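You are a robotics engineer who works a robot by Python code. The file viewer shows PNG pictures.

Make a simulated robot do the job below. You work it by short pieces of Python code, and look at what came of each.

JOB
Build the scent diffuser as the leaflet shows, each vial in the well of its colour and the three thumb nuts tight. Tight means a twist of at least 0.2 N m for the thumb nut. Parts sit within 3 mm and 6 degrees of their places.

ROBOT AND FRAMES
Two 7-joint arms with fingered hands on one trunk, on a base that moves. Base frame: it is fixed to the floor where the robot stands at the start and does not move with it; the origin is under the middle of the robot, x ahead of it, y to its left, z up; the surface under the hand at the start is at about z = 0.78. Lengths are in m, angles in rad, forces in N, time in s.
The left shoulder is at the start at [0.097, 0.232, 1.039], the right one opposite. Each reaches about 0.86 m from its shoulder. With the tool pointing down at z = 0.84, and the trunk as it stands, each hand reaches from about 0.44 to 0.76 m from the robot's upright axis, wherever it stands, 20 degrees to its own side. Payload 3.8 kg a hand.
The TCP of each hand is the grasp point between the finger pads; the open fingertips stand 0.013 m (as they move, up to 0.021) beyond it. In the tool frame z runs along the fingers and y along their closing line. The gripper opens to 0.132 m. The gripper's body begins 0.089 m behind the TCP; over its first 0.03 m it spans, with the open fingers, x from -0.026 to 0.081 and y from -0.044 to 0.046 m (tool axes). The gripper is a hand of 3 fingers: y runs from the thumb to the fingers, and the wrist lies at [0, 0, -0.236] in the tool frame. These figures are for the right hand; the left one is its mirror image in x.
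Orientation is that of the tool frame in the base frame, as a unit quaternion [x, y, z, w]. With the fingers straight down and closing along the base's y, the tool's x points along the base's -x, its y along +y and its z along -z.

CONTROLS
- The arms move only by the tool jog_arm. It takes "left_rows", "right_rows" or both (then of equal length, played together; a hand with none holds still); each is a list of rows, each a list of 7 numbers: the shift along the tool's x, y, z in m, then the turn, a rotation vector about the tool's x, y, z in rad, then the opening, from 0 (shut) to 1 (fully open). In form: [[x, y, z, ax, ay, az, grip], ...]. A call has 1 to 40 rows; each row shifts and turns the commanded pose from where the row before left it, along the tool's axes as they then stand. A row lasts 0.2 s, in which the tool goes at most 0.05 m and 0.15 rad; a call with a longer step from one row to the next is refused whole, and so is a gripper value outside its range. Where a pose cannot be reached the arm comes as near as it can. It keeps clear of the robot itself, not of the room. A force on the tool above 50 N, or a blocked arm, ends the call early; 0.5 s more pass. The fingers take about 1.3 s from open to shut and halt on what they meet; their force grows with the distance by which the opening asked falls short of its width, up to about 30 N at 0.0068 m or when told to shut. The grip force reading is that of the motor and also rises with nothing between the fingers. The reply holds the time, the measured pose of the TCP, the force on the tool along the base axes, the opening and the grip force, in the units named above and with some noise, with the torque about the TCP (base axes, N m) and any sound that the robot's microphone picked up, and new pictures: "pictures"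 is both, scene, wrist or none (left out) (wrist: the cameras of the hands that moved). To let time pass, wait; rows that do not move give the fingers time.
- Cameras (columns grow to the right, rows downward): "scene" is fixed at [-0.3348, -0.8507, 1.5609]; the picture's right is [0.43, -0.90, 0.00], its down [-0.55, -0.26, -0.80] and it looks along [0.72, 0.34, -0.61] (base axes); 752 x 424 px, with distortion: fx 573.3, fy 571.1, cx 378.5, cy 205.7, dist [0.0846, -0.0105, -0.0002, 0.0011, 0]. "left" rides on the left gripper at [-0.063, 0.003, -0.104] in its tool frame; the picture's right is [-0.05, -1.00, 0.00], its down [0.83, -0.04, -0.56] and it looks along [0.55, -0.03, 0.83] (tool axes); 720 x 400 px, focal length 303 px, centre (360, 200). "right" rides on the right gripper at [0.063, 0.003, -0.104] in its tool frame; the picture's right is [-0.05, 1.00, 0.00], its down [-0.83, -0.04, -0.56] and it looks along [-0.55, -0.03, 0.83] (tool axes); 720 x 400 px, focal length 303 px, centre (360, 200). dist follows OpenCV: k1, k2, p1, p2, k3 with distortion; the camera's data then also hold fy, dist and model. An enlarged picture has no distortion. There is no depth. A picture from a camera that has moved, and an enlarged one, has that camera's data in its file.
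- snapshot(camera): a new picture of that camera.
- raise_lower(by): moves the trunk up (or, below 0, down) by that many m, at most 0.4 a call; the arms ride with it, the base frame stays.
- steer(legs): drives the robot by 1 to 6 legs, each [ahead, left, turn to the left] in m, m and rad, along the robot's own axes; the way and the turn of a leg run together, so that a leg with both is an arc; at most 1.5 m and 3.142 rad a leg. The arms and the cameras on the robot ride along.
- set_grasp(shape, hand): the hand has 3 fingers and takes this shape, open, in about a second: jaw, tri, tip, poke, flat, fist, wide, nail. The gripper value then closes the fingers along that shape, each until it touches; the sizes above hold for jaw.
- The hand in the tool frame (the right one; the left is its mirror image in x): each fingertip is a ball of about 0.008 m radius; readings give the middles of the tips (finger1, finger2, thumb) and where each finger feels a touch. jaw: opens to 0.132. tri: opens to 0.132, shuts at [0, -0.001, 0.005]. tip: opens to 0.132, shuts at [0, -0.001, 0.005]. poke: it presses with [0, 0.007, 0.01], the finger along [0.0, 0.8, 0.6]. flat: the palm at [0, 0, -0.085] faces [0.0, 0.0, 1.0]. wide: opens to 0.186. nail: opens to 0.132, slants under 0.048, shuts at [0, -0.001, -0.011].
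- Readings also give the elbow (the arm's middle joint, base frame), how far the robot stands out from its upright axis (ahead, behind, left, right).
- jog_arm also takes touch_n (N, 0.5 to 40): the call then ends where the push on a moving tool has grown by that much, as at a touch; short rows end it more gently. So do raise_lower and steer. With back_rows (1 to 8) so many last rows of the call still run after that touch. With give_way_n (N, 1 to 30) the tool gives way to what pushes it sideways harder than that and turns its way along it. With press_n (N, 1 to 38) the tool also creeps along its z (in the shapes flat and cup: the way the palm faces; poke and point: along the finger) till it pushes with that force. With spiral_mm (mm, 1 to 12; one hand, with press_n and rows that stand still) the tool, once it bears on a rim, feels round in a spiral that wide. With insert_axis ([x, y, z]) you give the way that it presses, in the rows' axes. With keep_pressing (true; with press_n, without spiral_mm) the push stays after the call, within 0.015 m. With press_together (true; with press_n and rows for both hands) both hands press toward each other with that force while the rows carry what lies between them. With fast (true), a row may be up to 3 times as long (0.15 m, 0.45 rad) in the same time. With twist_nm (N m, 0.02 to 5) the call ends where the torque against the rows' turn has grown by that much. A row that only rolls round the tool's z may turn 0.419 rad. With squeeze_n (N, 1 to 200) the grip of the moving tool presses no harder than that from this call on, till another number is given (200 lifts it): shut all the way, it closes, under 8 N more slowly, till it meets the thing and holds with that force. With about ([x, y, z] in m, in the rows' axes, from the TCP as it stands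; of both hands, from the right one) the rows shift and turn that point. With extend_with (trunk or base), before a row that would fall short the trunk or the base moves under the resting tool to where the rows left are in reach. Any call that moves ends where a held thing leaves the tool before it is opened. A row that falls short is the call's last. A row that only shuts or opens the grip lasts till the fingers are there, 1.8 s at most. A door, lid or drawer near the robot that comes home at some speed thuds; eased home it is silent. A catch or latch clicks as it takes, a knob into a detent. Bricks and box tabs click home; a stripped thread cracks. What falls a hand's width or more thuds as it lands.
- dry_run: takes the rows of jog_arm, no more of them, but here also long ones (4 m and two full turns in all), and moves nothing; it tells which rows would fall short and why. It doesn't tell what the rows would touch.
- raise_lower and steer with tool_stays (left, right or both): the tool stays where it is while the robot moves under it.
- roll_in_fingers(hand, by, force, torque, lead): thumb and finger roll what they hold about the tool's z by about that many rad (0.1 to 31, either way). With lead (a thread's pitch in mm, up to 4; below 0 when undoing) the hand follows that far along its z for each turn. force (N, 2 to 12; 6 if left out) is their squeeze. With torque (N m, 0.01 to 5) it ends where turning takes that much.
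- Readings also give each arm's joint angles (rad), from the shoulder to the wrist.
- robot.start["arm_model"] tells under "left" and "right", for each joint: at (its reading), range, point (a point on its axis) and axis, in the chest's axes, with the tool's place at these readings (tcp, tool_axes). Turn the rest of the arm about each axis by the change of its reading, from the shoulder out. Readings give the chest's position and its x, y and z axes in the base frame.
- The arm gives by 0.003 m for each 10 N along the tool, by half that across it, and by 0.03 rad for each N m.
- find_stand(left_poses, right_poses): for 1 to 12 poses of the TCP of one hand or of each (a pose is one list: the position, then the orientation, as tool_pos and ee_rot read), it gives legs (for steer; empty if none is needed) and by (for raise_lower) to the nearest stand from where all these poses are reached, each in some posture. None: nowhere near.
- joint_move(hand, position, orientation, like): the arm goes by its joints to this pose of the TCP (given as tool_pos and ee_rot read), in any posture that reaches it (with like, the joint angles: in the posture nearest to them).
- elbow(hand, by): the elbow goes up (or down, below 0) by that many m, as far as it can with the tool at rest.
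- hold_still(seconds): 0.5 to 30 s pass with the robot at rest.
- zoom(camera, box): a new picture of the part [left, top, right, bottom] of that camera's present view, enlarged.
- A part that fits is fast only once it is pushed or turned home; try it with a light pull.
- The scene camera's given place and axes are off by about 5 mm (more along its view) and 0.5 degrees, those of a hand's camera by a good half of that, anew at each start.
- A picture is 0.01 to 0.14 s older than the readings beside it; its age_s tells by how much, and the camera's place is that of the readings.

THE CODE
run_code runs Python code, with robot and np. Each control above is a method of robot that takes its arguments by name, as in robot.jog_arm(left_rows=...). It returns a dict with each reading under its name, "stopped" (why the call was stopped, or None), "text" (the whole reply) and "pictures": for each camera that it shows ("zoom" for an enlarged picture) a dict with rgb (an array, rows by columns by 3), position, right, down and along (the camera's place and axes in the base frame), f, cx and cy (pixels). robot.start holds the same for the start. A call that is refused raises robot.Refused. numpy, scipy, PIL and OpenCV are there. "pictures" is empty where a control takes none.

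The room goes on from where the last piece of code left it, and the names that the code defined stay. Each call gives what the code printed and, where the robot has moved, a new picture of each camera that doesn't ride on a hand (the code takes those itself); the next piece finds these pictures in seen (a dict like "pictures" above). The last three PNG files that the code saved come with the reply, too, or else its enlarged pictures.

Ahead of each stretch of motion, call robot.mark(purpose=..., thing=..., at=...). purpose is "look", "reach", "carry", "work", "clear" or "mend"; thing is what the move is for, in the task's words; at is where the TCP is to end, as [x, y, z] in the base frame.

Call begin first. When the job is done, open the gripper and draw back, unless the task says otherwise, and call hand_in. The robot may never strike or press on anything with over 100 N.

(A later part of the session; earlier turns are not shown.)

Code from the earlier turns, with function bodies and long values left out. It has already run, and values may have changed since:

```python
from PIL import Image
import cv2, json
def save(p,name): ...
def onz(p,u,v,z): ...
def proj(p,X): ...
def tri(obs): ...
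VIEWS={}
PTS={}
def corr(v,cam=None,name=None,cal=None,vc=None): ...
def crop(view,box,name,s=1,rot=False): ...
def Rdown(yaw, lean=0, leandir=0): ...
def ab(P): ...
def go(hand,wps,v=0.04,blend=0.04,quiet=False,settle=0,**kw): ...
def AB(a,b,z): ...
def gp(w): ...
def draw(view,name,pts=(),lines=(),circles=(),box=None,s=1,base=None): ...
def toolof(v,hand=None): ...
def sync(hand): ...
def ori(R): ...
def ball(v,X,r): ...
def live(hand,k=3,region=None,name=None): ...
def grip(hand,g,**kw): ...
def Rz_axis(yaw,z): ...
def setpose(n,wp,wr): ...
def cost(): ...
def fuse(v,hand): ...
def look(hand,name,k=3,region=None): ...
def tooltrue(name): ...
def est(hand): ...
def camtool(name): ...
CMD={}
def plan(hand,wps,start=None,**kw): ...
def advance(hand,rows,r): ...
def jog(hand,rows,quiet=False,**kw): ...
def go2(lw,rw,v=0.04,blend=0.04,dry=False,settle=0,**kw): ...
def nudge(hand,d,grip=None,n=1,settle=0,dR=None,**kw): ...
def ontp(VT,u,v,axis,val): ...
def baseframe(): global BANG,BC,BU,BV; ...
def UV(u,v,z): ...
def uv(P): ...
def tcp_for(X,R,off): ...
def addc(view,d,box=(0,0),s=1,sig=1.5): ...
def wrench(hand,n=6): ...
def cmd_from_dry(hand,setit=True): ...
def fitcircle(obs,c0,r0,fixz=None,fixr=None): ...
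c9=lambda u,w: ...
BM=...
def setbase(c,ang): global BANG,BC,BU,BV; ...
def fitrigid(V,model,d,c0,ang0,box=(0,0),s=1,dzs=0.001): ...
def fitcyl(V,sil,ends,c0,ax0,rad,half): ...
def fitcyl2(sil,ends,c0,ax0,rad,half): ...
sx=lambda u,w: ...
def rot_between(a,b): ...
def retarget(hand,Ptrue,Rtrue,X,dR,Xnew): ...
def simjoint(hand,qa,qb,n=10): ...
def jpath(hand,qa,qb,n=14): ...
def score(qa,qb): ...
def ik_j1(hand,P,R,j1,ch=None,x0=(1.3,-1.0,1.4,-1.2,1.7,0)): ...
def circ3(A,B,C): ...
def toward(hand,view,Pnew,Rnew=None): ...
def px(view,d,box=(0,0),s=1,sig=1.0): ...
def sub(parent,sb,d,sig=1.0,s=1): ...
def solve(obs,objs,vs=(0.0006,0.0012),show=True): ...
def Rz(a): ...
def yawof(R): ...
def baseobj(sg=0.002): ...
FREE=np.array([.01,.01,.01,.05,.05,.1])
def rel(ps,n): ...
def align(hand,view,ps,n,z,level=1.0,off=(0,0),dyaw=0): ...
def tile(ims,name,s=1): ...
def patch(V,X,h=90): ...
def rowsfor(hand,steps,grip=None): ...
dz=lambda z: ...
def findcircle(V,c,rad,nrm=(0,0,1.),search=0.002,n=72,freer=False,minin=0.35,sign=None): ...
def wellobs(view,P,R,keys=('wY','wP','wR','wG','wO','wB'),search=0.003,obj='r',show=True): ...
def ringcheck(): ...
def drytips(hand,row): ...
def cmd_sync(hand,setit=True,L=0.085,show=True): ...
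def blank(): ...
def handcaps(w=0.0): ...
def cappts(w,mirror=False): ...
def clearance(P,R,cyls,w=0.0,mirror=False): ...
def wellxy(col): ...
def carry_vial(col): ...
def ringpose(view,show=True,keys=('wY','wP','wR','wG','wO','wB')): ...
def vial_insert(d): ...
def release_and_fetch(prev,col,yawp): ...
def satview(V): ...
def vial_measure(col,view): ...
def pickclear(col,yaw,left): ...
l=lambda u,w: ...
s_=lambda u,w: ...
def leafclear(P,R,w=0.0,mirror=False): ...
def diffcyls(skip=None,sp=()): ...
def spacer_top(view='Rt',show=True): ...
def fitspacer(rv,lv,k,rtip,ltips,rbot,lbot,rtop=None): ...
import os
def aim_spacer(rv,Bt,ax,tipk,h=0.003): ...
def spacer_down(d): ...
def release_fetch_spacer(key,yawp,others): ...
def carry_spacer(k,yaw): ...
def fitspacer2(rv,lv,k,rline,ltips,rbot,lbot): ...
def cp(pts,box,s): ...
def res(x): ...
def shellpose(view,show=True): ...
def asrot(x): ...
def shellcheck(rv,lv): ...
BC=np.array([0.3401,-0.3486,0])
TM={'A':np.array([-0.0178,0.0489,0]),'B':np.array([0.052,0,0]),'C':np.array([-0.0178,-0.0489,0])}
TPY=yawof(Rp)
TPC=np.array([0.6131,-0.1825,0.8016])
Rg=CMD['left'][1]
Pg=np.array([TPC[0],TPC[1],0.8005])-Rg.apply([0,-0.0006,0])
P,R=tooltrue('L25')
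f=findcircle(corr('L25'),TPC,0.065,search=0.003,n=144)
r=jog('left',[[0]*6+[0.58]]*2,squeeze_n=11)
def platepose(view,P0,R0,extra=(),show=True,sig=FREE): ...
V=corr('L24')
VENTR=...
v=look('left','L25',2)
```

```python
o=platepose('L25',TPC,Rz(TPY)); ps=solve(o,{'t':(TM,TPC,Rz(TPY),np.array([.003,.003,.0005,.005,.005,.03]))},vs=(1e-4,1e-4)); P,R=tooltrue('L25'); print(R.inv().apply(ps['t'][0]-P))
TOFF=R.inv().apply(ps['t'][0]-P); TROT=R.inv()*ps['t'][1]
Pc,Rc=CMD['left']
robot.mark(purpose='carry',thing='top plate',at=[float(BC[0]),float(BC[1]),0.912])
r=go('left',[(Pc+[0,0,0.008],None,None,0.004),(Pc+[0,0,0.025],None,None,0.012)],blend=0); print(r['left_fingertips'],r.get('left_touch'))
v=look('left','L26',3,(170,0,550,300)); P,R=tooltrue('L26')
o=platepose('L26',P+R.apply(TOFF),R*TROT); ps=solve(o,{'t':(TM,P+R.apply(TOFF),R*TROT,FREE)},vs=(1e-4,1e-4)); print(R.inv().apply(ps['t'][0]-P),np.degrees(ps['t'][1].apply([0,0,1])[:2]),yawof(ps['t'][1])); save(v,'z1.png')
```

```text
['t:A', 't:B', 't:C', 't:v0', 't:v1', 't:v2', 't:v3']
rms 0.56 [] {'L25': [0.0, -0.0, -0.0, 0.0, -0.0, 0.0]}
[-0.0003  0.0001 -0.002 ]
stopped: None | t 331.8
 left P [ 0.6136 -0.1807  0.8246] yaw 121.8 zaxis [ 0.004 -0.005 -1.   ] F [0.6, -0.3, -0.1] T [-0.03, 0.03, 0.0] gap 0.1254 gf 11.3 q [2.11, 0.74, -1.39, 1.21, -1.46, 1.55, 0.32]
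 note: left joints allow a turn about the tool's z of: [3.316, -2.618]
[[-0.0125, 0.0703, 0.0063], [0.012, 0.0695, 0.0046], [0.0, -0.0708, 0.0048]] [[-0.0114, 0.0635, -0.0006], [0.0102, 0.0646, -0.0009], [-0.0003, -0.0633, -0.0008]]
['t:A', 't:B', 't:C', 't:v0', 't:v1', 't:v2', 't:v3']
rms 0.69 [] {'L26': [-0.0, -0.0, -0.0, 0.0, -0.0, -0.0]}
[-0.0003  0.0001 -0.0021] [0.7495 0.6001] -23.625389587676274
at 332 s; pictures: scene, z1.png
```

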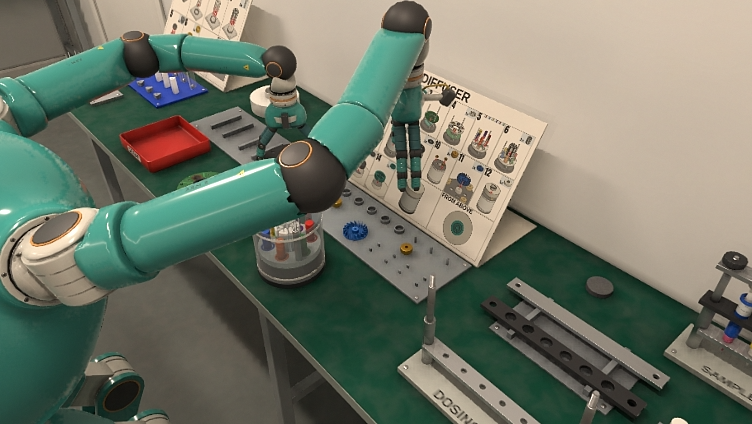

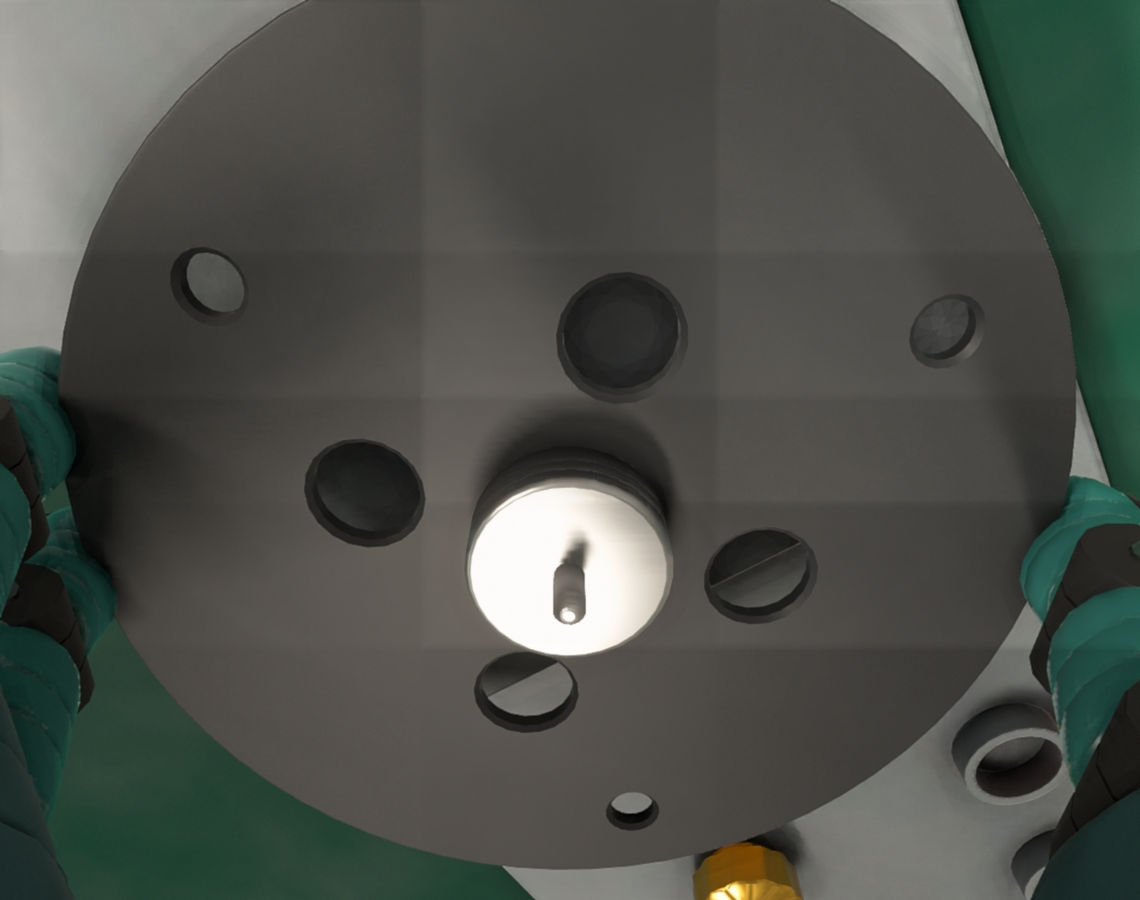

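```python
TOFF=R.inv().apply(ps['t'][0]-P); TROT=R.inv()*ps['t'][1]
Rw=Rz(BANG)*TROT.inv(); Ph=np.array([BC[0],BC[1],0.9455])-Rw.apply(TOFF); print(Ph,ori(Rw))
Pc,Rc=CMD['left']
mid=Pc*0.6+Ph*0.4; mid[2]=0.972
wps=[(Pc+[-0.01,-0.005,0.07],None,None),(mid,Rw,None),(np.array([Ph[0],Ph[1],0.972]),None,None),(Ph,None,None,0.006)]
r=go('left',wps,v=0.03,blend=[0.04,0.05,0.015],settle=2); print(r.get('left_touch'))
v=look('left','L27',3,(170,0,550,300)); save(v,'z1.png')
v=look('right','R40',6,(280,230,470,400)); save(v,'z2.png')
```

```text
[ 0.3399 -0.3489  0.9434] yaw 127.57 z [ 0.0153  0.0073 -0.9999]
stopped: None | t 336.0
 left P [ 0.3407 -0.3491  0.9439] yaw 127.8 zaxis [ 0.015  0.005 -1.   ] F [0.4, 0.0, 0.3] T [-0.01, 0.0, 0.0] gap 0.1253 gf 10.5 q [2.5, 0.2, -1.32, 1.11, -1.26, 1.68, 0.96]
 note: left joints allow a turn about the tool's z of: [3.84, -2.094]
[[-0.0109, 0.0647, -0.0008], [0.0101, 0.0636, -0.0013], [0.0004, -0.0638, -0.0008]]
at 336 s; pictures: scene, z1.png, z2.png
```

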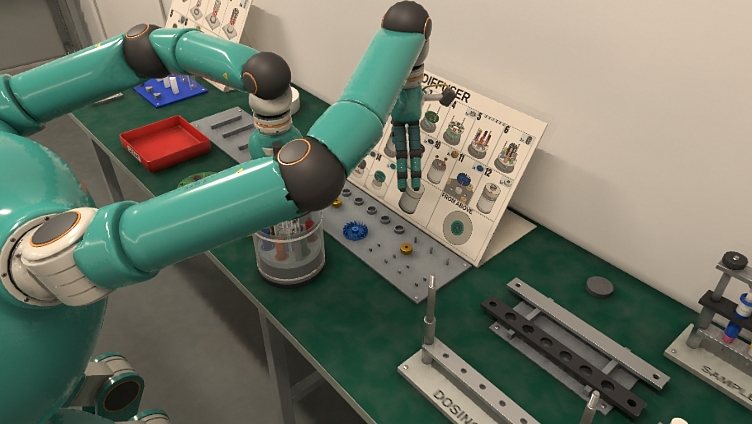

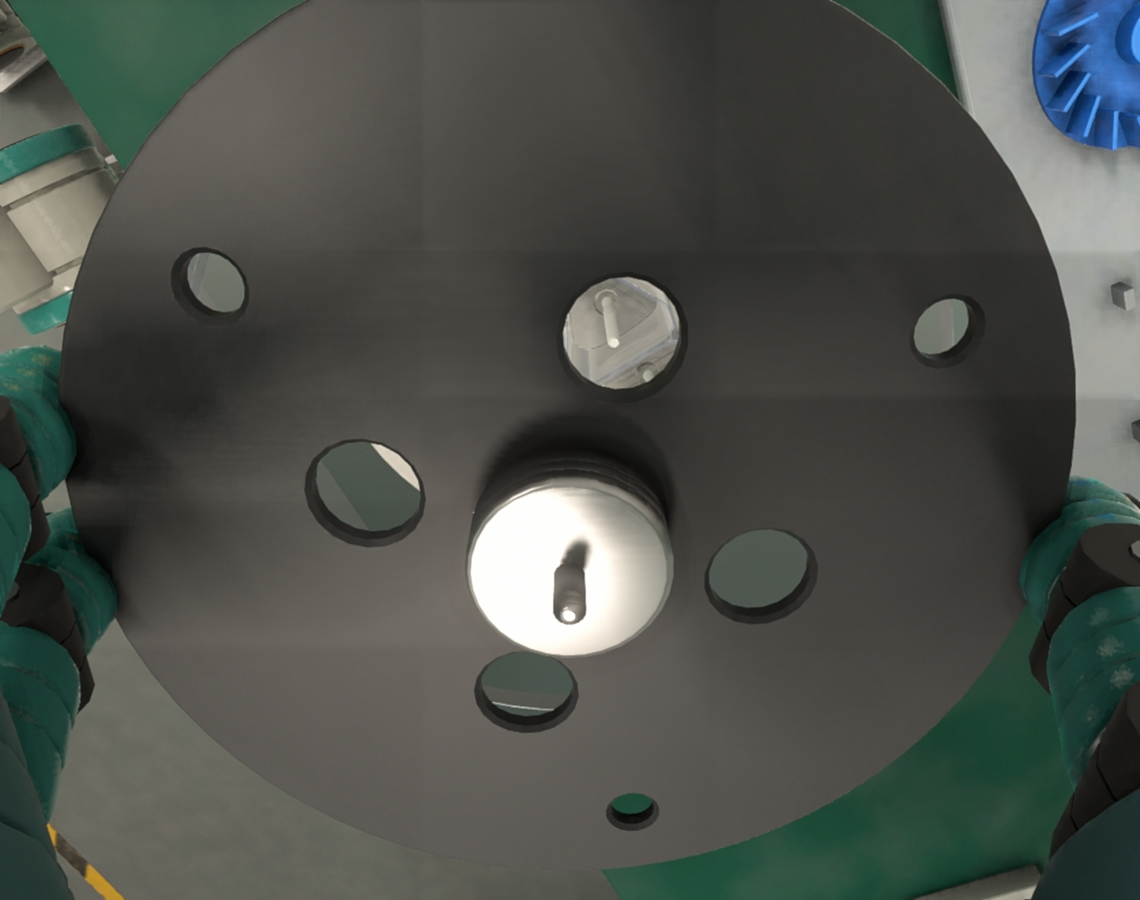

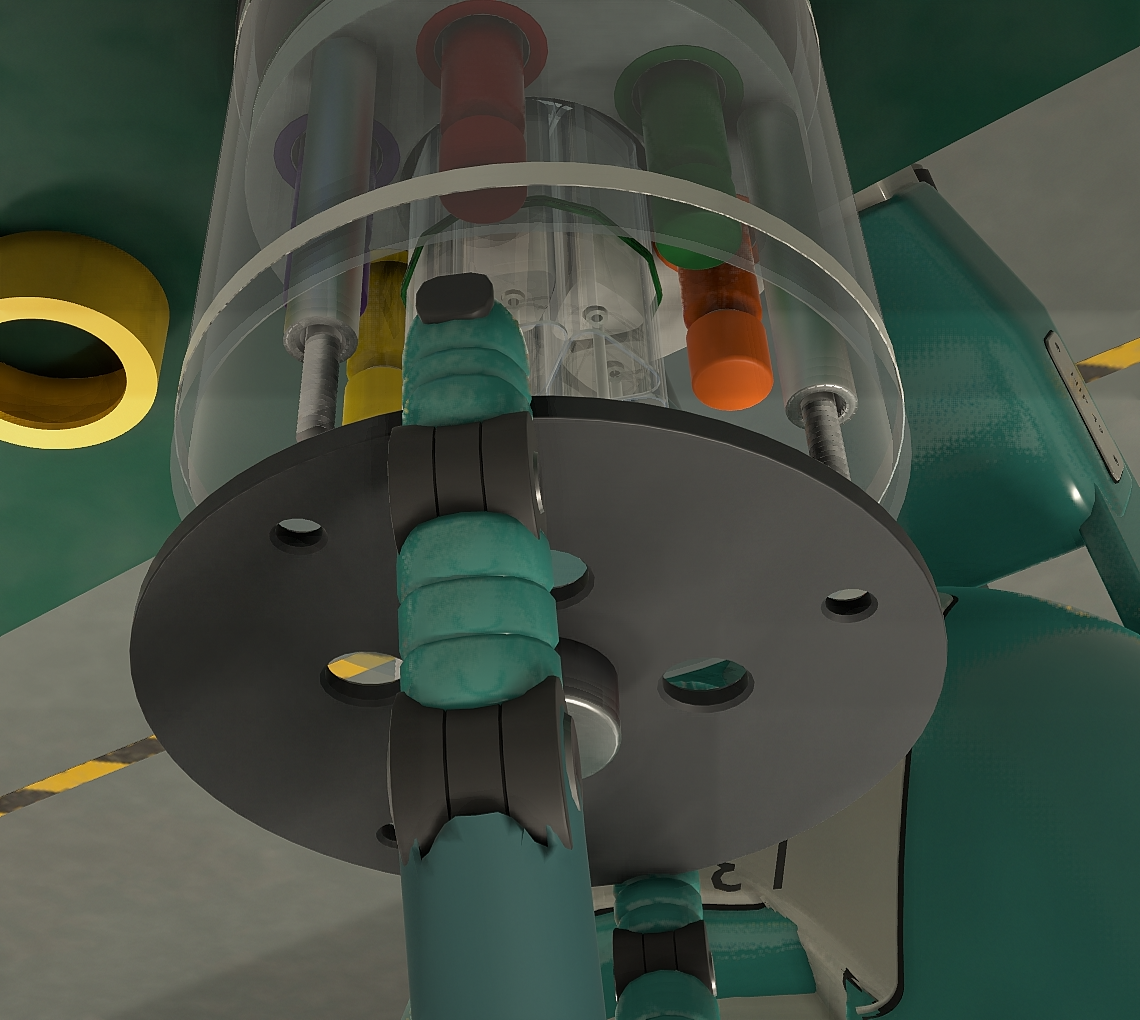

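```python
def regist(a,b,box):
    """shift (px of view b) of the picture content from view a to view b, inside box of b"""
    A,Bv=VIEWS[a],VIEWS[b]; s=Bv['f']/A['f']; M=np.array([[s,0,Bv['cx']-s*A['cx']],[0,s,Bv['cy']-s*A['cy']]]); H,W=Bv['rgb'].shape[:2]
    wa=cv2.warpAffine(A['rgb'],M,(W,H),flags=cv2.INTER_CUBIC)
    g=lambda im:cv2.GaussianBlur(cv2.cvtColor(im[box[1]:box[3],box[0]:box[2]],cv2.COLOR_RGB2GRAY).astype(np.float32),(0,0),1.5)
    Wm=np.eye(2,3,dtype=np.float32); cc,Wm=cv2.findTransformECC(g(wa),g(Bv['rgb']),Wm,cv2.MOTION_TRANSLATION); return Wm[:,2],cc
print(regist('R39','R40',(0,220,170,440)),regist('R39','R40',(620,20,760,130)),regist('R39','R40',(200,130,900,280)))
TIPS39={'b:rodB':(362,521),'b:rodC':(799,576),'b:rodA':(440,769)}
ims=[VIEWS['R39']['rgb'][w-30:w+30,u-30:u+30] for u,w in TIPS39.values()]
Image.fromarray(np.hstack(ims)).resize((1440,480),Image.LANCZOS).save('z1.png')
```

```text
(array([0.0782, 0.4947], dtype=float32), 0.987009796814892) (array([-0.4024,  0.8718], dtype=float32), 0.9563654646280322) (array([-0.4253, -0.3334], dtype=float32), 0.8581271477084802)
at 336 s; pictures: z1.png
```

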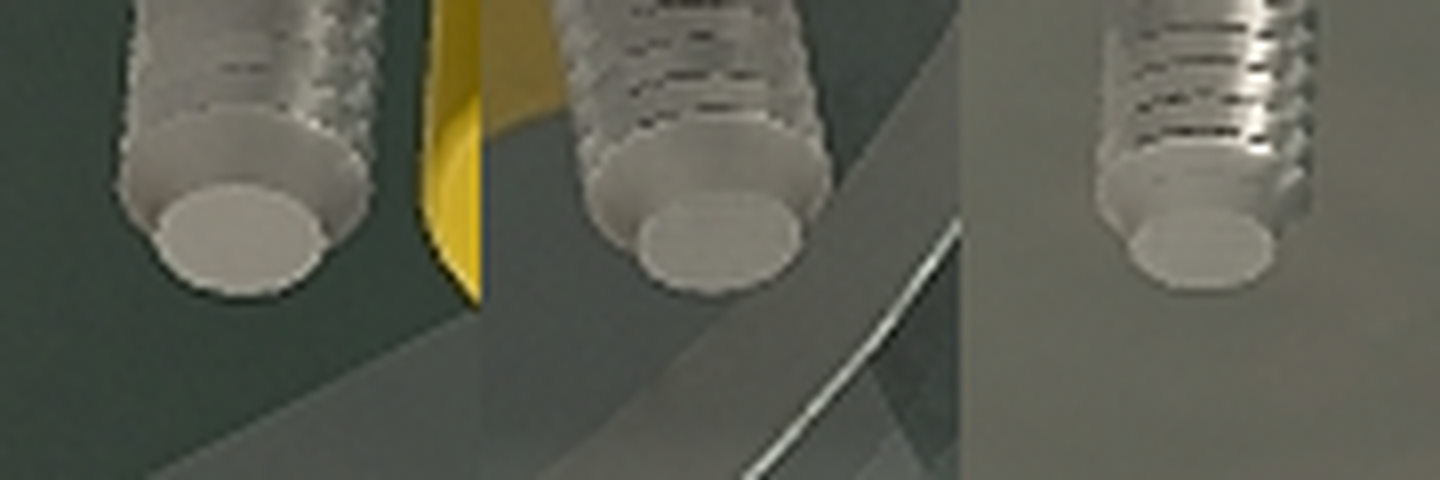

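```python
TIPS39={'b:rodB':(361.6,520.5),'b:rodC':(798.6,575.7),'b:rodA':(439.7,769.8)}
def platefit(lv,rv):
    P,R=tooltrue(lv); P0=P+R.apply(TOFF); R0_=R*TROT
    obs=platepose(lv,P0,R0_)+platepose(rv,P0,R0_)+sub(rv,'R39',TIPS39,sig=0.7)
    ps=solve(obs,{'b':baseobj(0.0005),'t':(TM,P0,R0_,FREE)}); rel(ps,'t')
    for k in 'ABC':
        h=ps['t'][0]+ps['t'][1].apply(TM[k]-[0,0,0.004]); t=ps['b'][0]+ps['b'][1].apply(BM['rod'+k]); print(k,((h-t)*1000).round(2),end=' ')
    f=findcircle(corr(rv),ps['t'][0],0.065,ps['t'][1].apply([0,0,1]),search=0.002,n=144); print('rim',(f[0]-ps['t'][0])*1000,f[2])
    return ps
ps=platefit('L27','R40')
draw('R40','z1.png',circles=[(ps['t'][0]+ps['t'][1].apply(TM[k]),0.00433) for k in 'ABC']+[(ps['t'][0],0.065,ps['t'][1].apply([0,0,1]))],lines=[[ps['b'][0]+ps['b'][1].apply(BM['rod'+k])+dz(z) for z in(-0.02,0.016)] for k in 'ABC'],box=(100,300,1000,920),s=1.5)
```

```text
['t:A', 't:B', 't:C', 't:v1', 't:v2', 't:v3']
['t:A', 't:B', 't:C', 't:v0', 't:v2', 't:v3']
rms 1.06 [] {'L27': [0.1, 0.6, -0.6, -0.3, 0.8, 0.4], 'R40': [0.0, -0.2, -0.1, 0.0, -1.1, -0.4]}
t rel base [  0.85   0.62 945.89] yaw 0.17 tilt [0.2  0.23] | base [ 0.34   -0.3488  0.    ] -17.86
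A [ 0.83  0.31 12.46] B [ 1.03  0.47 12.41] C [ 1.11  0.22 12.85] rim [-0.0789 -0.3565  0.0013] 0.5347222222222222
at 336 s; pictures: z1.png
```

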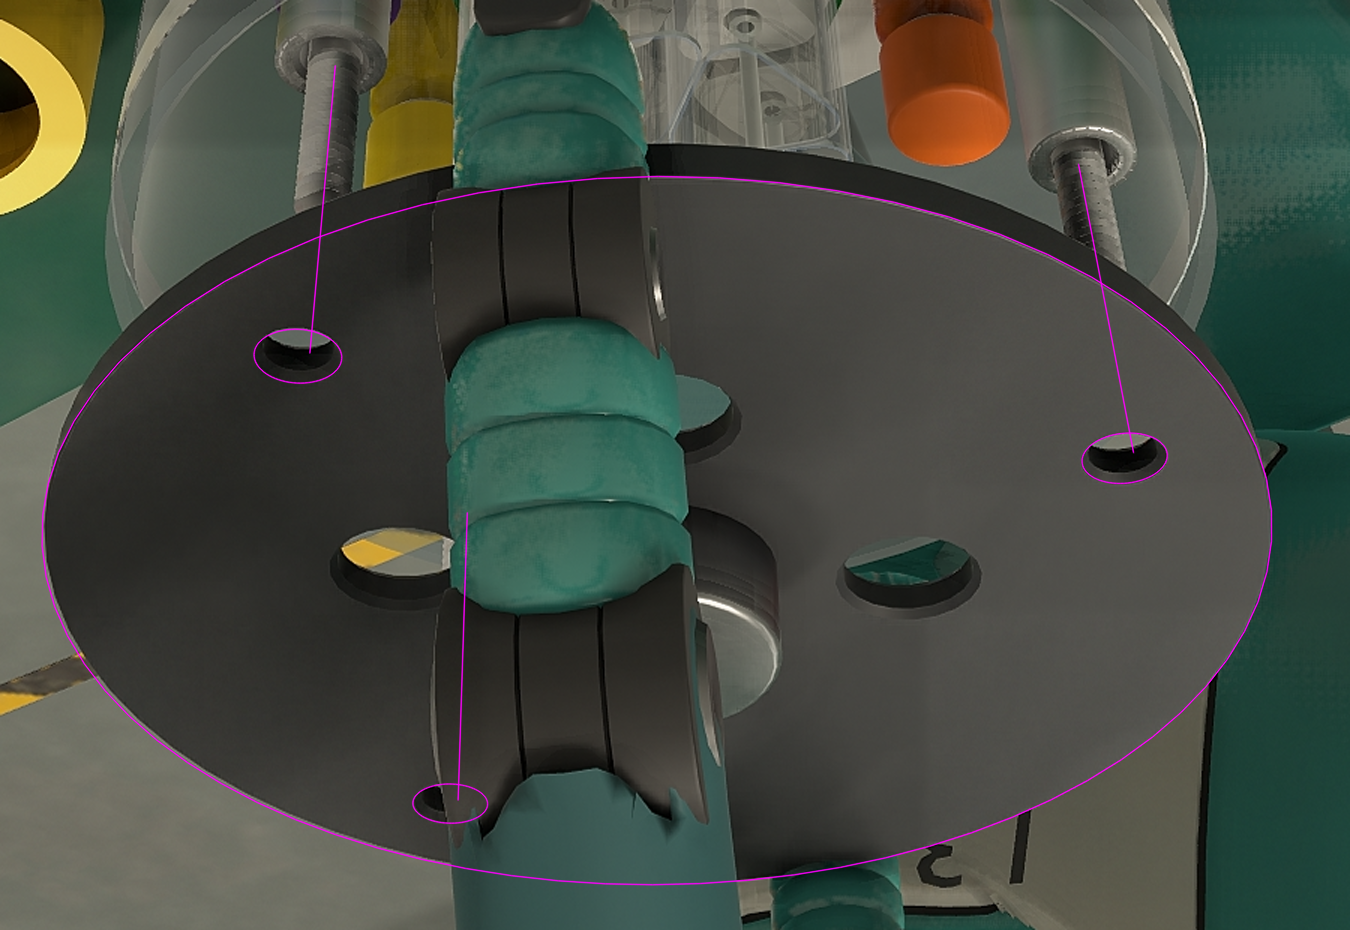

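```python
r=jog('left',rowsfor('left',[np.array([-0.0005,-0.0002,-0.003]),np.array([-0.0005,-0.0002,-0.004]),dz(-0.002),dz(-0.0012),dz(0)]))
v=look('left','L27',3,(170,0,550,300)); save(v,'z1.png')
v=look('right','R40',6,(280,230,470,400)); ps=platefit('L27','R40')
```

```text
stopped: None | t 337.2
 left P [ 0.3411 -0.3498  0.9332] yaw 127.8 zaxis [ 0.015  0.005 -1.   ] F [-0.8, 0.4, -0.9] T [-0.03, 0.04, -0.01] gap 0.1253 gf 11.2 q [2.48, 0.2, -1.33, 1.12, -1.28, 1.66, 0.97]
 note: left joints allow a turn about the tool's z of: [4.014, -2.094]
['t:A', 't:C', 't:v1', 't:v2', 't:v3']
['t:A', 't:B', 't:C', 't:v0', 't:v2', 't:v3']
rms 0.94 [] {'L27': [-0.0, 0.8, 0.2, 0.1, 0.3, 0.3], 'R40': [0.1, -0.1, -0.1, -0.3, -0.5, -0.4]}
t rel base [  0.71   0.73 935.25] yaw 0.30 tilt [0.35 0.34] | base [ 0.34  -0.349 -0.   ] -17.87
A [0.6  0.45 1.78] B [0.95 0.72 1.63] C [1.09 0.3  2.35] rim [-0.0245 -0.193   0.0009] 0.6111111111111112
at 337 s; pictures: scene, z1.png
```

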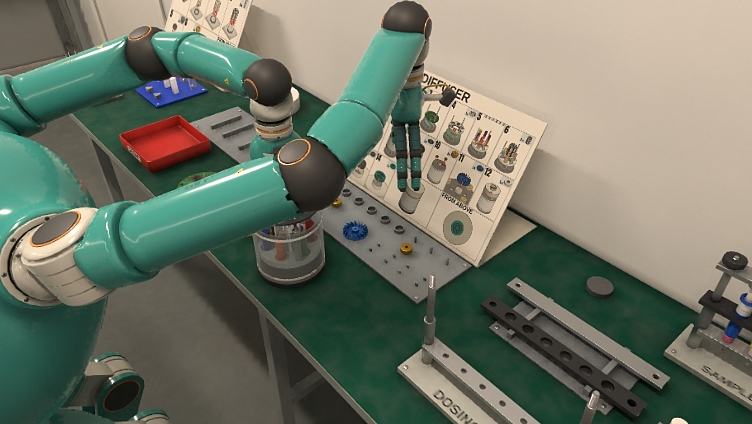

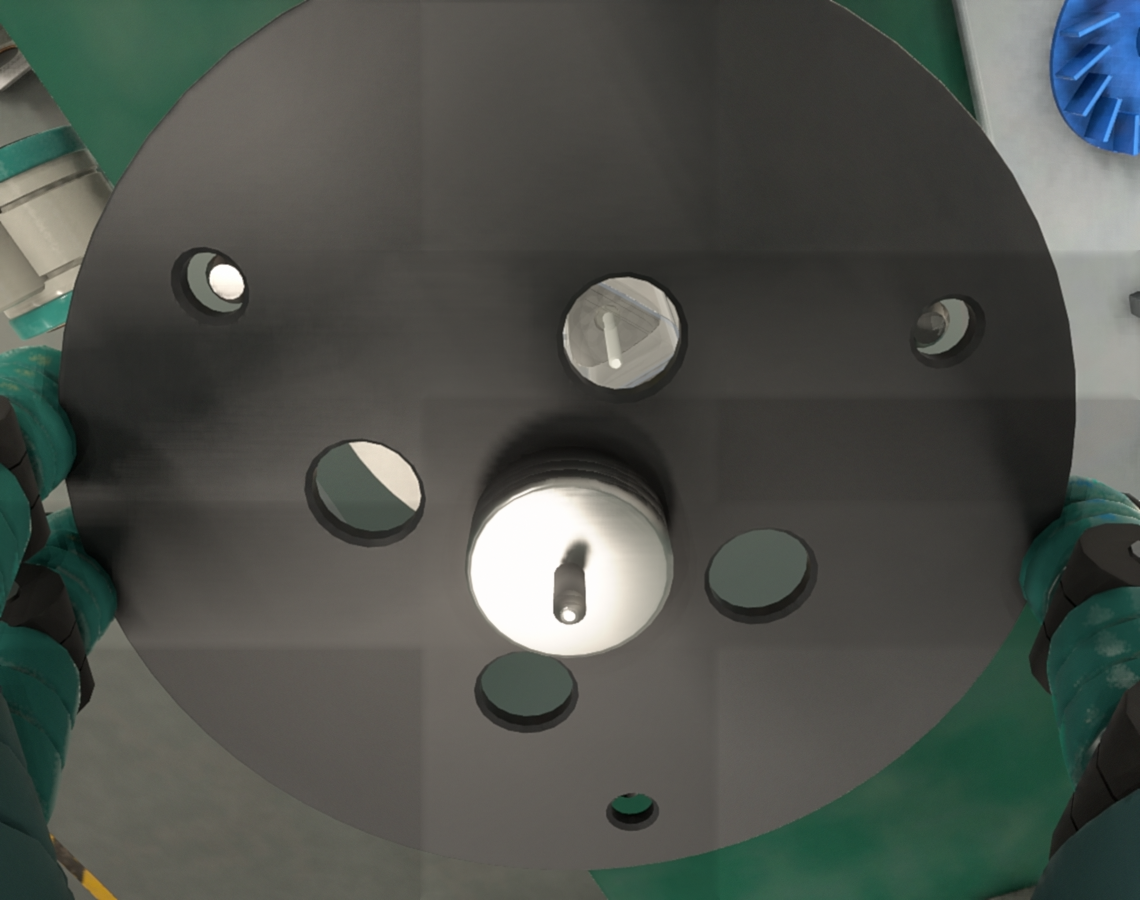

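```python
z0=est('left')[0][2]
r=jog('left',rowsfor('left',[np.array([-0.0008,-0.0005,-0.0003]),dz(-0.0005),dz(-0.001),dz(-0.0015),dz(-0.002)]+[dz(-0.003)]*4+[dz(-0.002)]*3),touch_n=4); print('went',z0-est('left')[0][2],r.get('left_touch'))
v=look('left','L27',3,(170,0,550,300)); save(v,'z1.png')
v=look('right','R40',6,(280,230,470,400)); save(v,'z2.png')
try: ps=platefit('L27','R40')
except Exception as e: print(e)
```

```text
stopped: None | t 340.0
 left P [ 0.3406 -0.3494  0.9114] yaw 127.8 zaxis [ 0.015  0.005 -1.   ] F [0.0, 0.4, 3.0] T [-0.09, -0.01, -0.01] gap 0.1265 gf 11.5 q [2.44, 0.19, -1.35, 1.15, -1.3, 1.62, 0.99]
 note: left joints allow a turn about the tool's z of: [4.014, -2.094]
went 0.020903688557934785 [[-0.0111, 0.0645, -0.0008], [0.0114, 0.0639, 0.0004], [0.0001, -0.0635, -0.0014]]
['t:A', 't:C', 't:v0', 't:v1', 't:v2', 't:v3']
['t:C', 't:v0', 't:v1', 't:v2']
rms 3.17 [('R40', 't:v1', np.float64(11.0))] {'L27': [-0.1, 0.1, -0.7, -0.4, 0.3, 0.2], 'R40': [0.2, -0.1, -0.2, -0.0, -0.7, -0.3]}
t rel base [  0.33  -0.31 913.5 ] yaw 0.33 tilt [-0.16 -0.03] | base [ 0.34   -0.3486  0.    ] -17.86
A [ -0.07  -0.41 -19.82] B [  0.32  -0.12 -19.66] C [  0.47  -0.59 -19.88] rim [ 0.1022 -0.1135  0.0003] 0.5625
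at 340 s; pictures: scene, z1.png, z2.png
```

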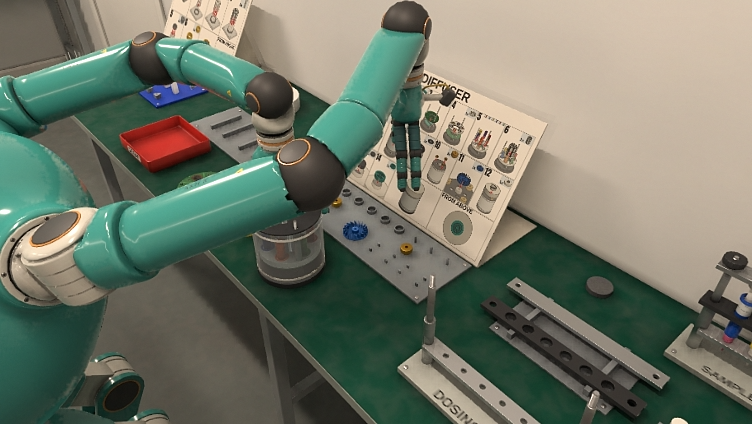

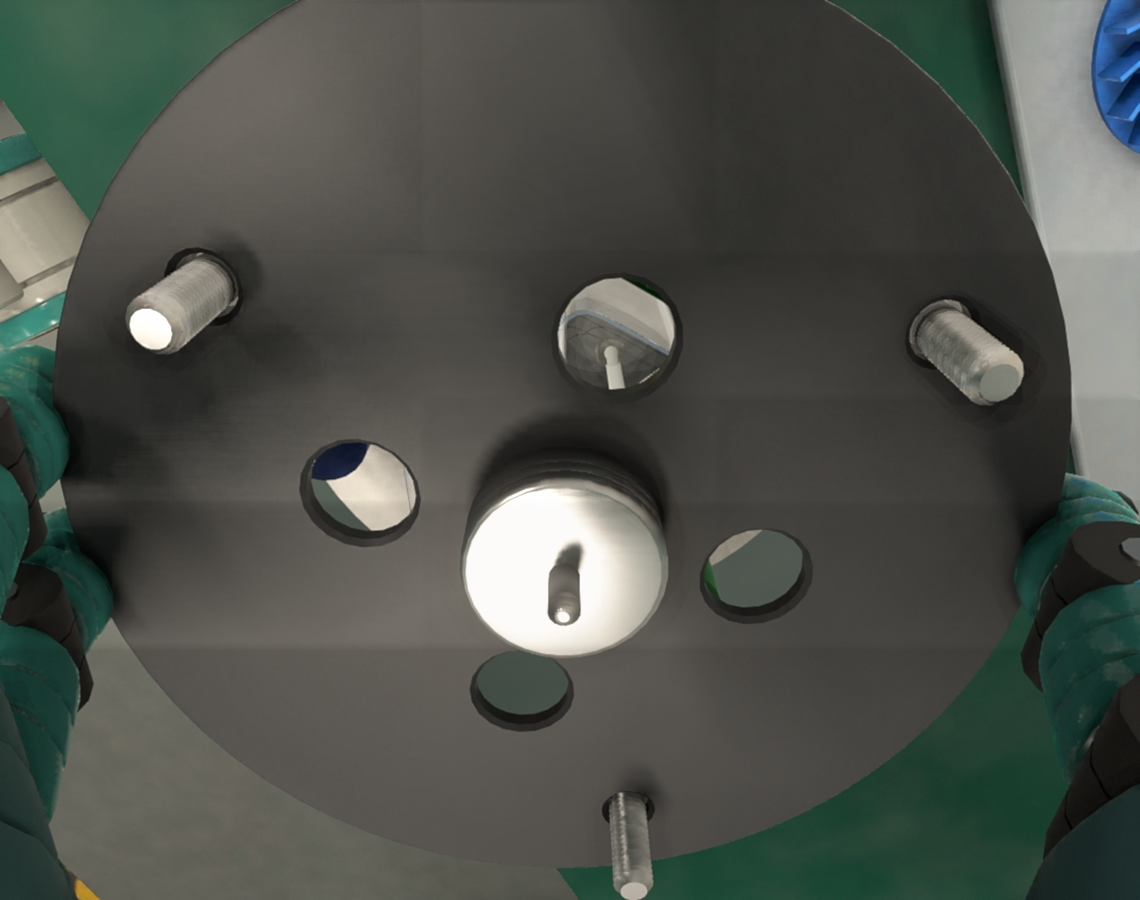

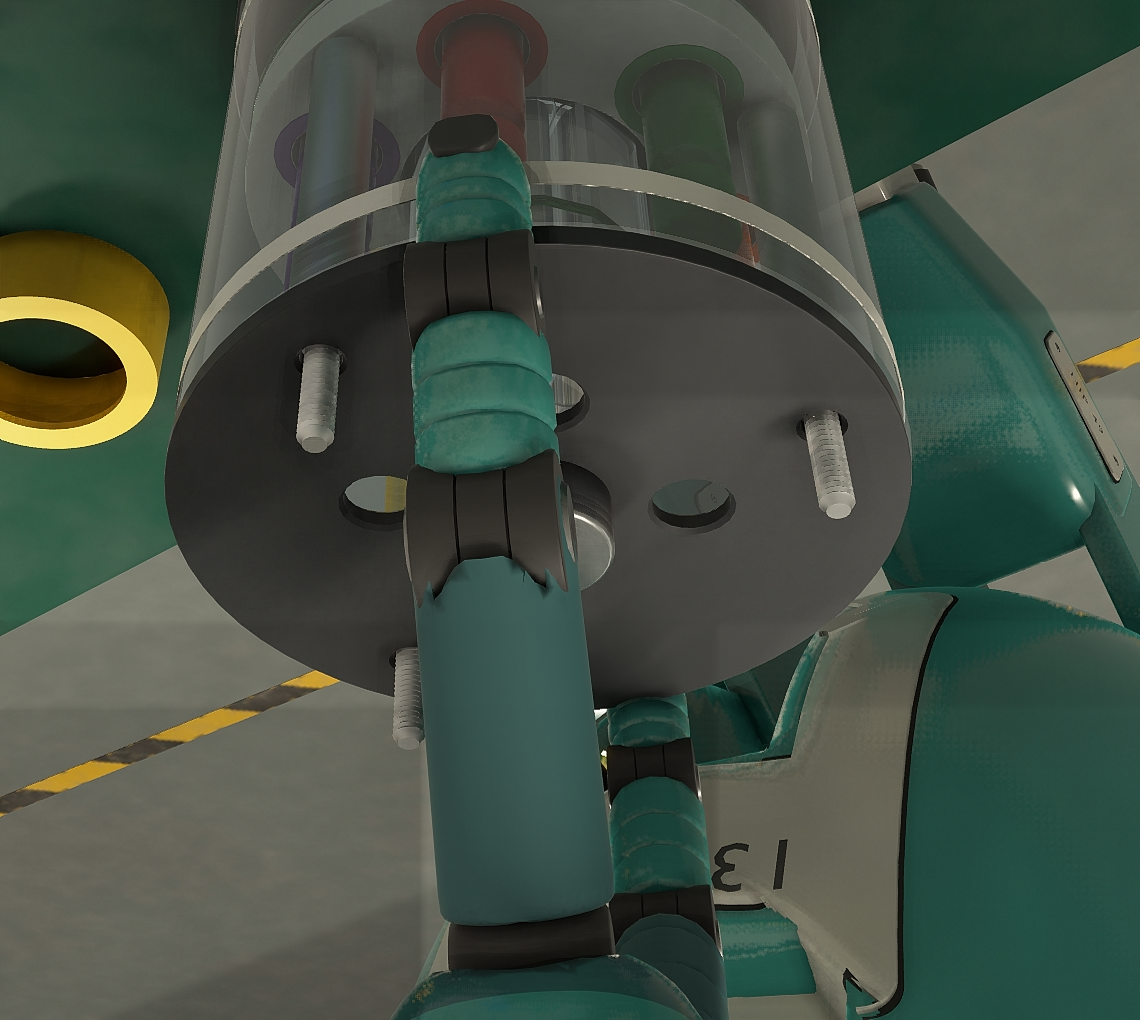

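```python
cmd_sync('left'); Pc,Rc=CMD['left']
Pw=np.array([0.44,-0.125,1.0])
robot.mark(purpose='clear',thing='top plate',at=Pw.tolist())
jog('left',[[0]*6+[0.78]],quiet=True,squeeze_n=200)
r=go('left',[(Pc+[0,0,0.02],None,None,0.012),(np.array([Pc[0],Pc[1],0.995]),Rdown(130),None),(Pw,Rdown(156),0.7)],blend=[0,0.025],settle=1)
v=look('left','L28',6,(280,250,440,400)); save(v,'z1.png')
v=look('right','R41',6,(280,230,470,400)); save(v,'z2.png')
V=corr('R41'); u=proj(V,PTS['nut3'])[0]/6+[280,230]; print(u)
v=look('right','R42',6,(int(u[0]-40),int(u[1]-30),int(u[0]+40),int(u[1]+30))); crop('R42',(0,0,480,360),'z3.png',2)
```

```text
cmd [ 0.3405 -0.3492  0.91  ] yaw 127.74 z [ 0.0176  0.0066 -0.9998] n 13 res 0.20 | was [ 0.3381 -0.3498  0.9099] yaw 127.57 z [ 0.0153  0.0073 -0.9999]
stopped: None | t 344.3
 left P [ 0.4395 -0.1262  1.0014] yaw 156.2 zaxis [-0.002 -0.004 -1.   ] F [-1.1, 0.3, -0.7] T [-0.02, 0.02, 0.0] gap 0.1312 gf 0.1 q [2.43, 0.96, -1.25, 1.8, -1.11, 1.74, 1.43]
 note: left joints allow a turn about the tool's z of: [4.538, -1.745]
[352.0223  59.9745]
at 344 s; pictures: scene, z1.png, z2.png, z3.png
```

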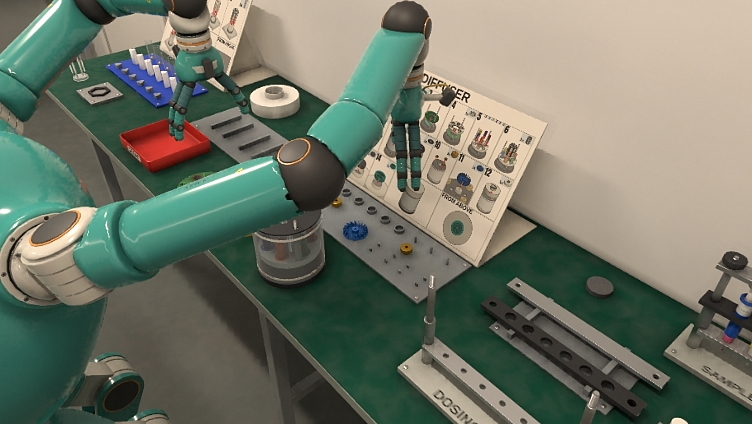

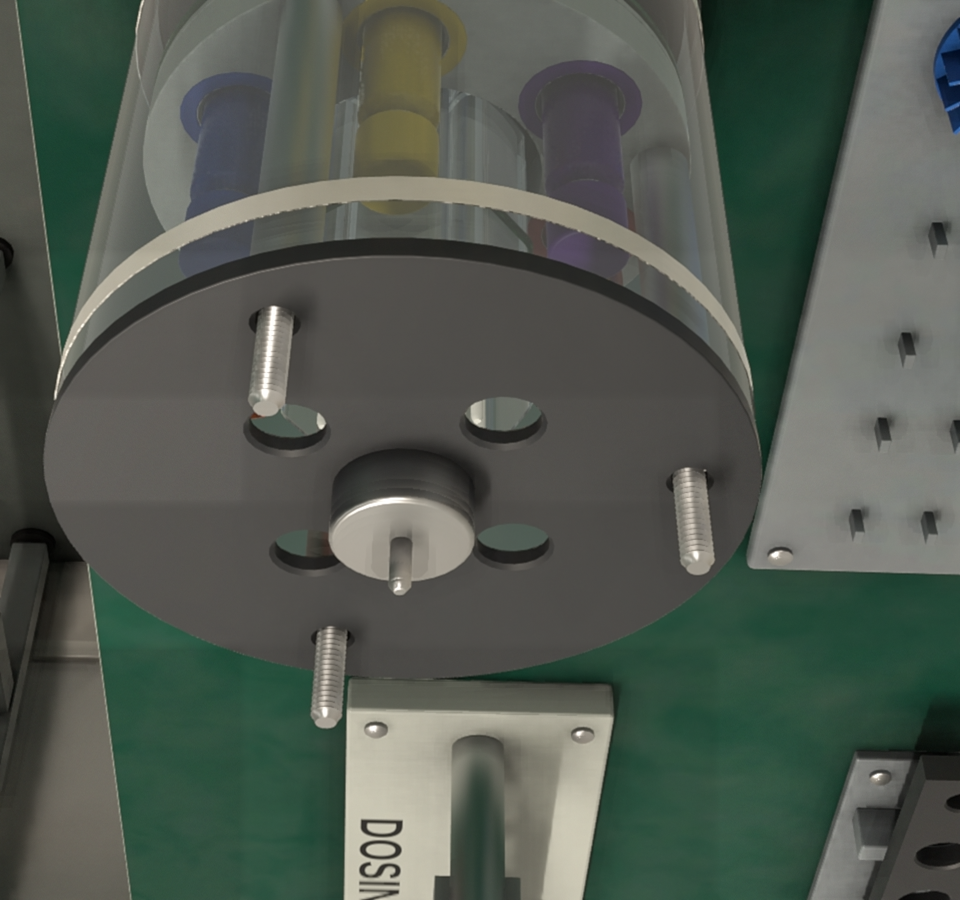

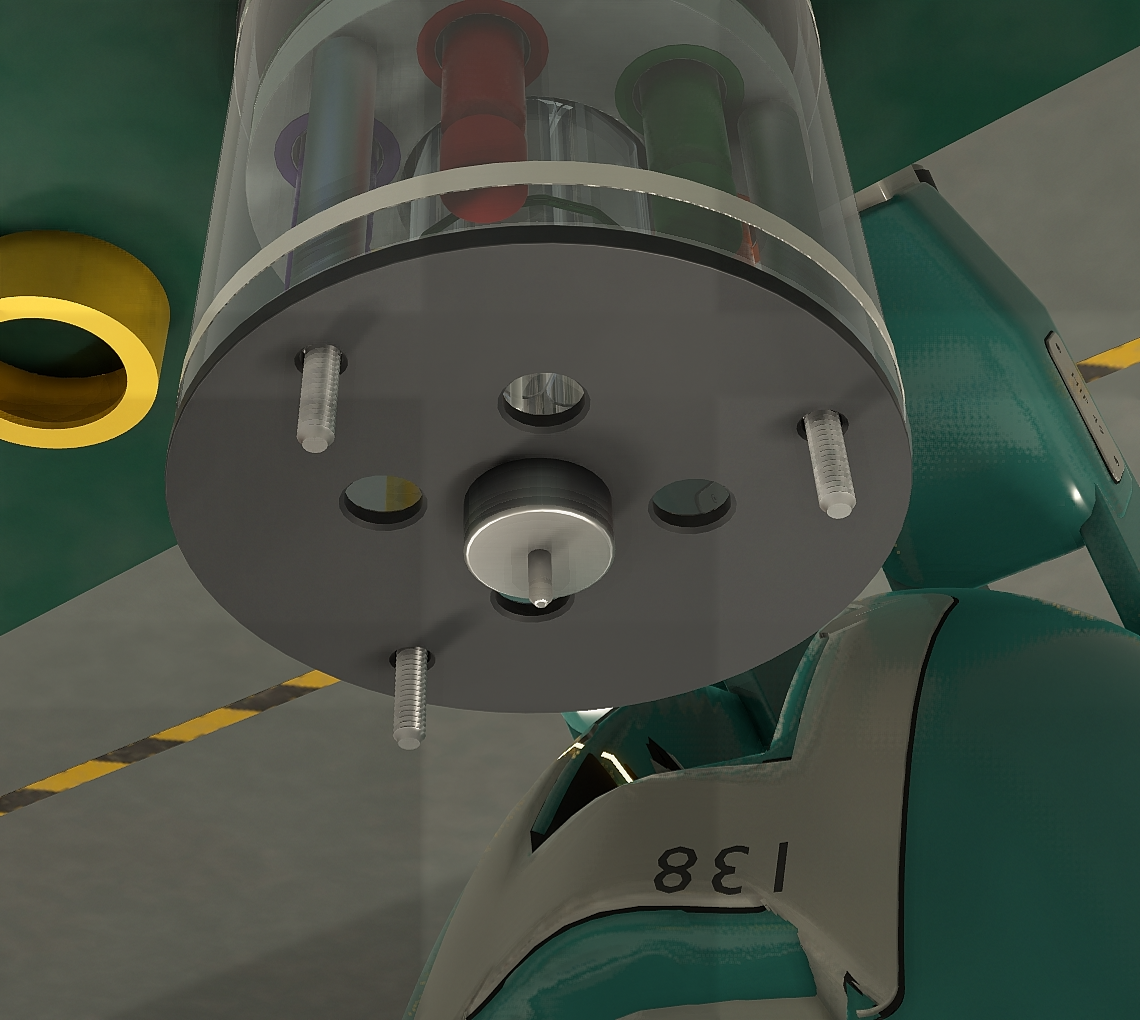

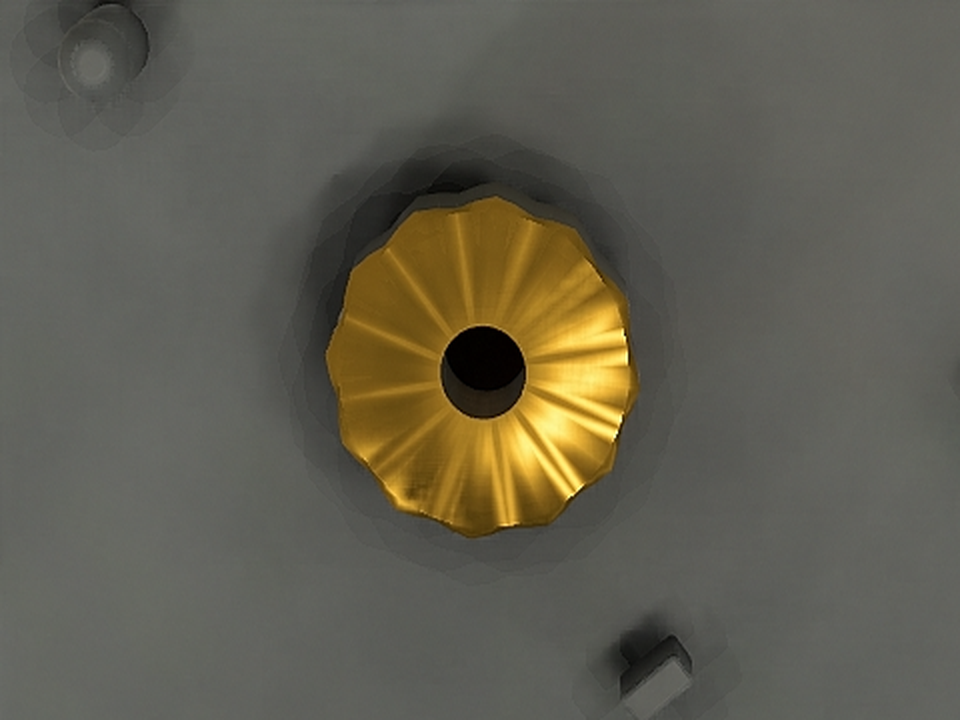

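```python
V=corr('R42'); f=findcircle(V,PTS['nut3'],0.0033,search=0.002,freer=True); print(f, 'R',np.linalg.norm(onz(V,326/2,355/2,0.7995)-onz(V,639/2,384/2,0.7995))/2)
obs=px('L28',{'b:rodA':(265,409),'b:rodB':(698,568),'b:rodC':(326,721),'t:shaft':(400,590)})+px('R41',{'b:rodB':(314,444),'b:rodC':(838,511),'b:rodA':(408,743),'t:shaft':(541,602)})
P0=np.array([BC[0],BC[1],0.9135])
for vw in ('L28','R41'): obs+=[o for o in platepose(vw,P0,Rz(BANG)) if 'v' in o[1]]
obs=[o for o in obs if not(o[0]=='R41' and o[1]=='t:v1')]
ps=solve(obs,{'b':baseobj(0.001),'t':(TM,P0,Rz(BANG),FREE)}); rel(ps,'t')
print('shaft tip',tri([(corr('L28'),400,590),(corr('R41'),541,602)]),'hub',tri([(corr('L28'),402,539),(corr('R41'),539,554)]))
ims=[]
for nm,key in (('S7','nut3'),('L25','nut1'),('R35','nut3'),('L24','nut1')):
    V=corr(nm); u,w=proj(V,PTS[key]-[0,0,0.005])[0].astype(int); h=int(0.022*V['f']/np.linalg.norm(PTS[key]-V['position'])*1.15)
    draw(V,'a.png',circles=[(PTS[key],0.012),(PTS[key]-[0,0,0.0135],0.012)],box=(u-h,w-h,u+h,min(w+h,V['rgb'].shape[0])),s=180/h); im=np.array(Image.open('a.png')); ims.append(cv2.copyMakeBorder(im,0,370-im.shape[0],0,0,0))
os.remove('a.png'); Image.fromarray(np.hstack(ims)).save('z1.png')
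```

```text
(array([ 0.4633, -0.5402,  0.7995]), np.float64(0.0033653684434992955), np.float64(1.0)) R 0.012376312446336076
['t:A', 't:v0', 't:v1', 't:v3']
['t:A', 't:v0', 't:v1', 't:v2', 't:v3']
rms 1.63 [('L28', 't:shaft', np.float64(3.4)), ('R41', 't:shaft', np.float64(4.2))] {'L28': [0.4, 0.4, -0.2, -0.2, 0.2, 0.3], 'R41': [-0.2, -0.2, -0.1, -0.2, -0.3, 0.3]}
t rel base [  0.03   0.02 912.99] yaw 0.41 tilt [ 0.   -0.01] | base [ 0.3395 -0.3489  0.    ] -17.83
shaft tip (array([ 0.3395, -0.3491,  0.9318]), [0.0, 0.0]) hub (array([ 0.3395, -0.3489,  0.9226]), [0.1, 0.1])
at 344 s; pictures: z1.png
```

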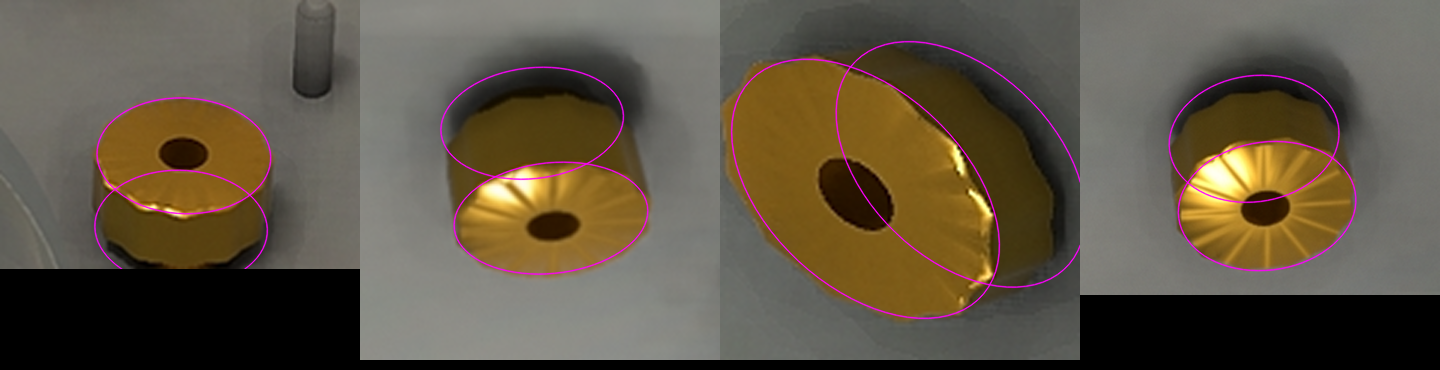

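```python
BC=np.array([0.3397,-0.3488,0]); setbase(BC,-17.8); ROD={k:UV(*BM['rod'+k]) for k in 'ABC'}
PTS['nut3']=np.array([0.4633,-0.5402,0.7995])
NOFF=np.array([0,0.0015,0.0008])
def nut_top(view='Rt',z=0.7995,show=True):
    v=look('right',view,4,(270,90,450,260)); V=corr(view); P,R=tooltrue(view)
    c0=P+R.apply(NOFF); 
    if z is not None: c0[2]=z
    f=findcircle(V,c0,0.00335,search=0.003,minin=0.4); o=R.inv().apply(f[0]-P); print('nut top in tool',o,round(f[2],2),'TCP',P)
    if show: save(v,'z1.png')
    return o
Rv=Rdown(250); Pv=PTS['nut3']-Rv.apply(NOFF)
robot.mark(purpose='reach',thing='thumb nut',at=Pv.tolist())
r=go('right',[(Pv+[0,0,0.06],Rv,gp(.034)),(Pv+[0,0,0.014],None,None,0.02),(Pv,None,gp(.030),0.004)],blend=[0.03,0],settle=2); print(r['right_fingertips'])
o=nut_top()
```

```text
stopped: None | t 347.4
 right P [ 0.4636 -0.5398  0.8002] yaw 250.0 zaxis [ 0. -0. -1.] F [-0.3, -0.1, -0.3] T [0.02, 0.02, -0.02] gap 0.0302 gf 0.1 q [1.91, 1.22, -1.37, 1.3, -1.46, 1.48, -1.11]
 note: right joints allow a turn about the tool's z of: [4.014, -1.745]
[[0.0121, 0.022, 0.0052], [-0.0119, 0.0216, 0.0049], [0.0004, -0.0248, 0.0035]]
nut top in tool [0.001  0.0008 0.0014] 1.0 TCP [ 0.4639 -0.5397  0.8009]
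at 347 s; pictures: scene, z1.png
```

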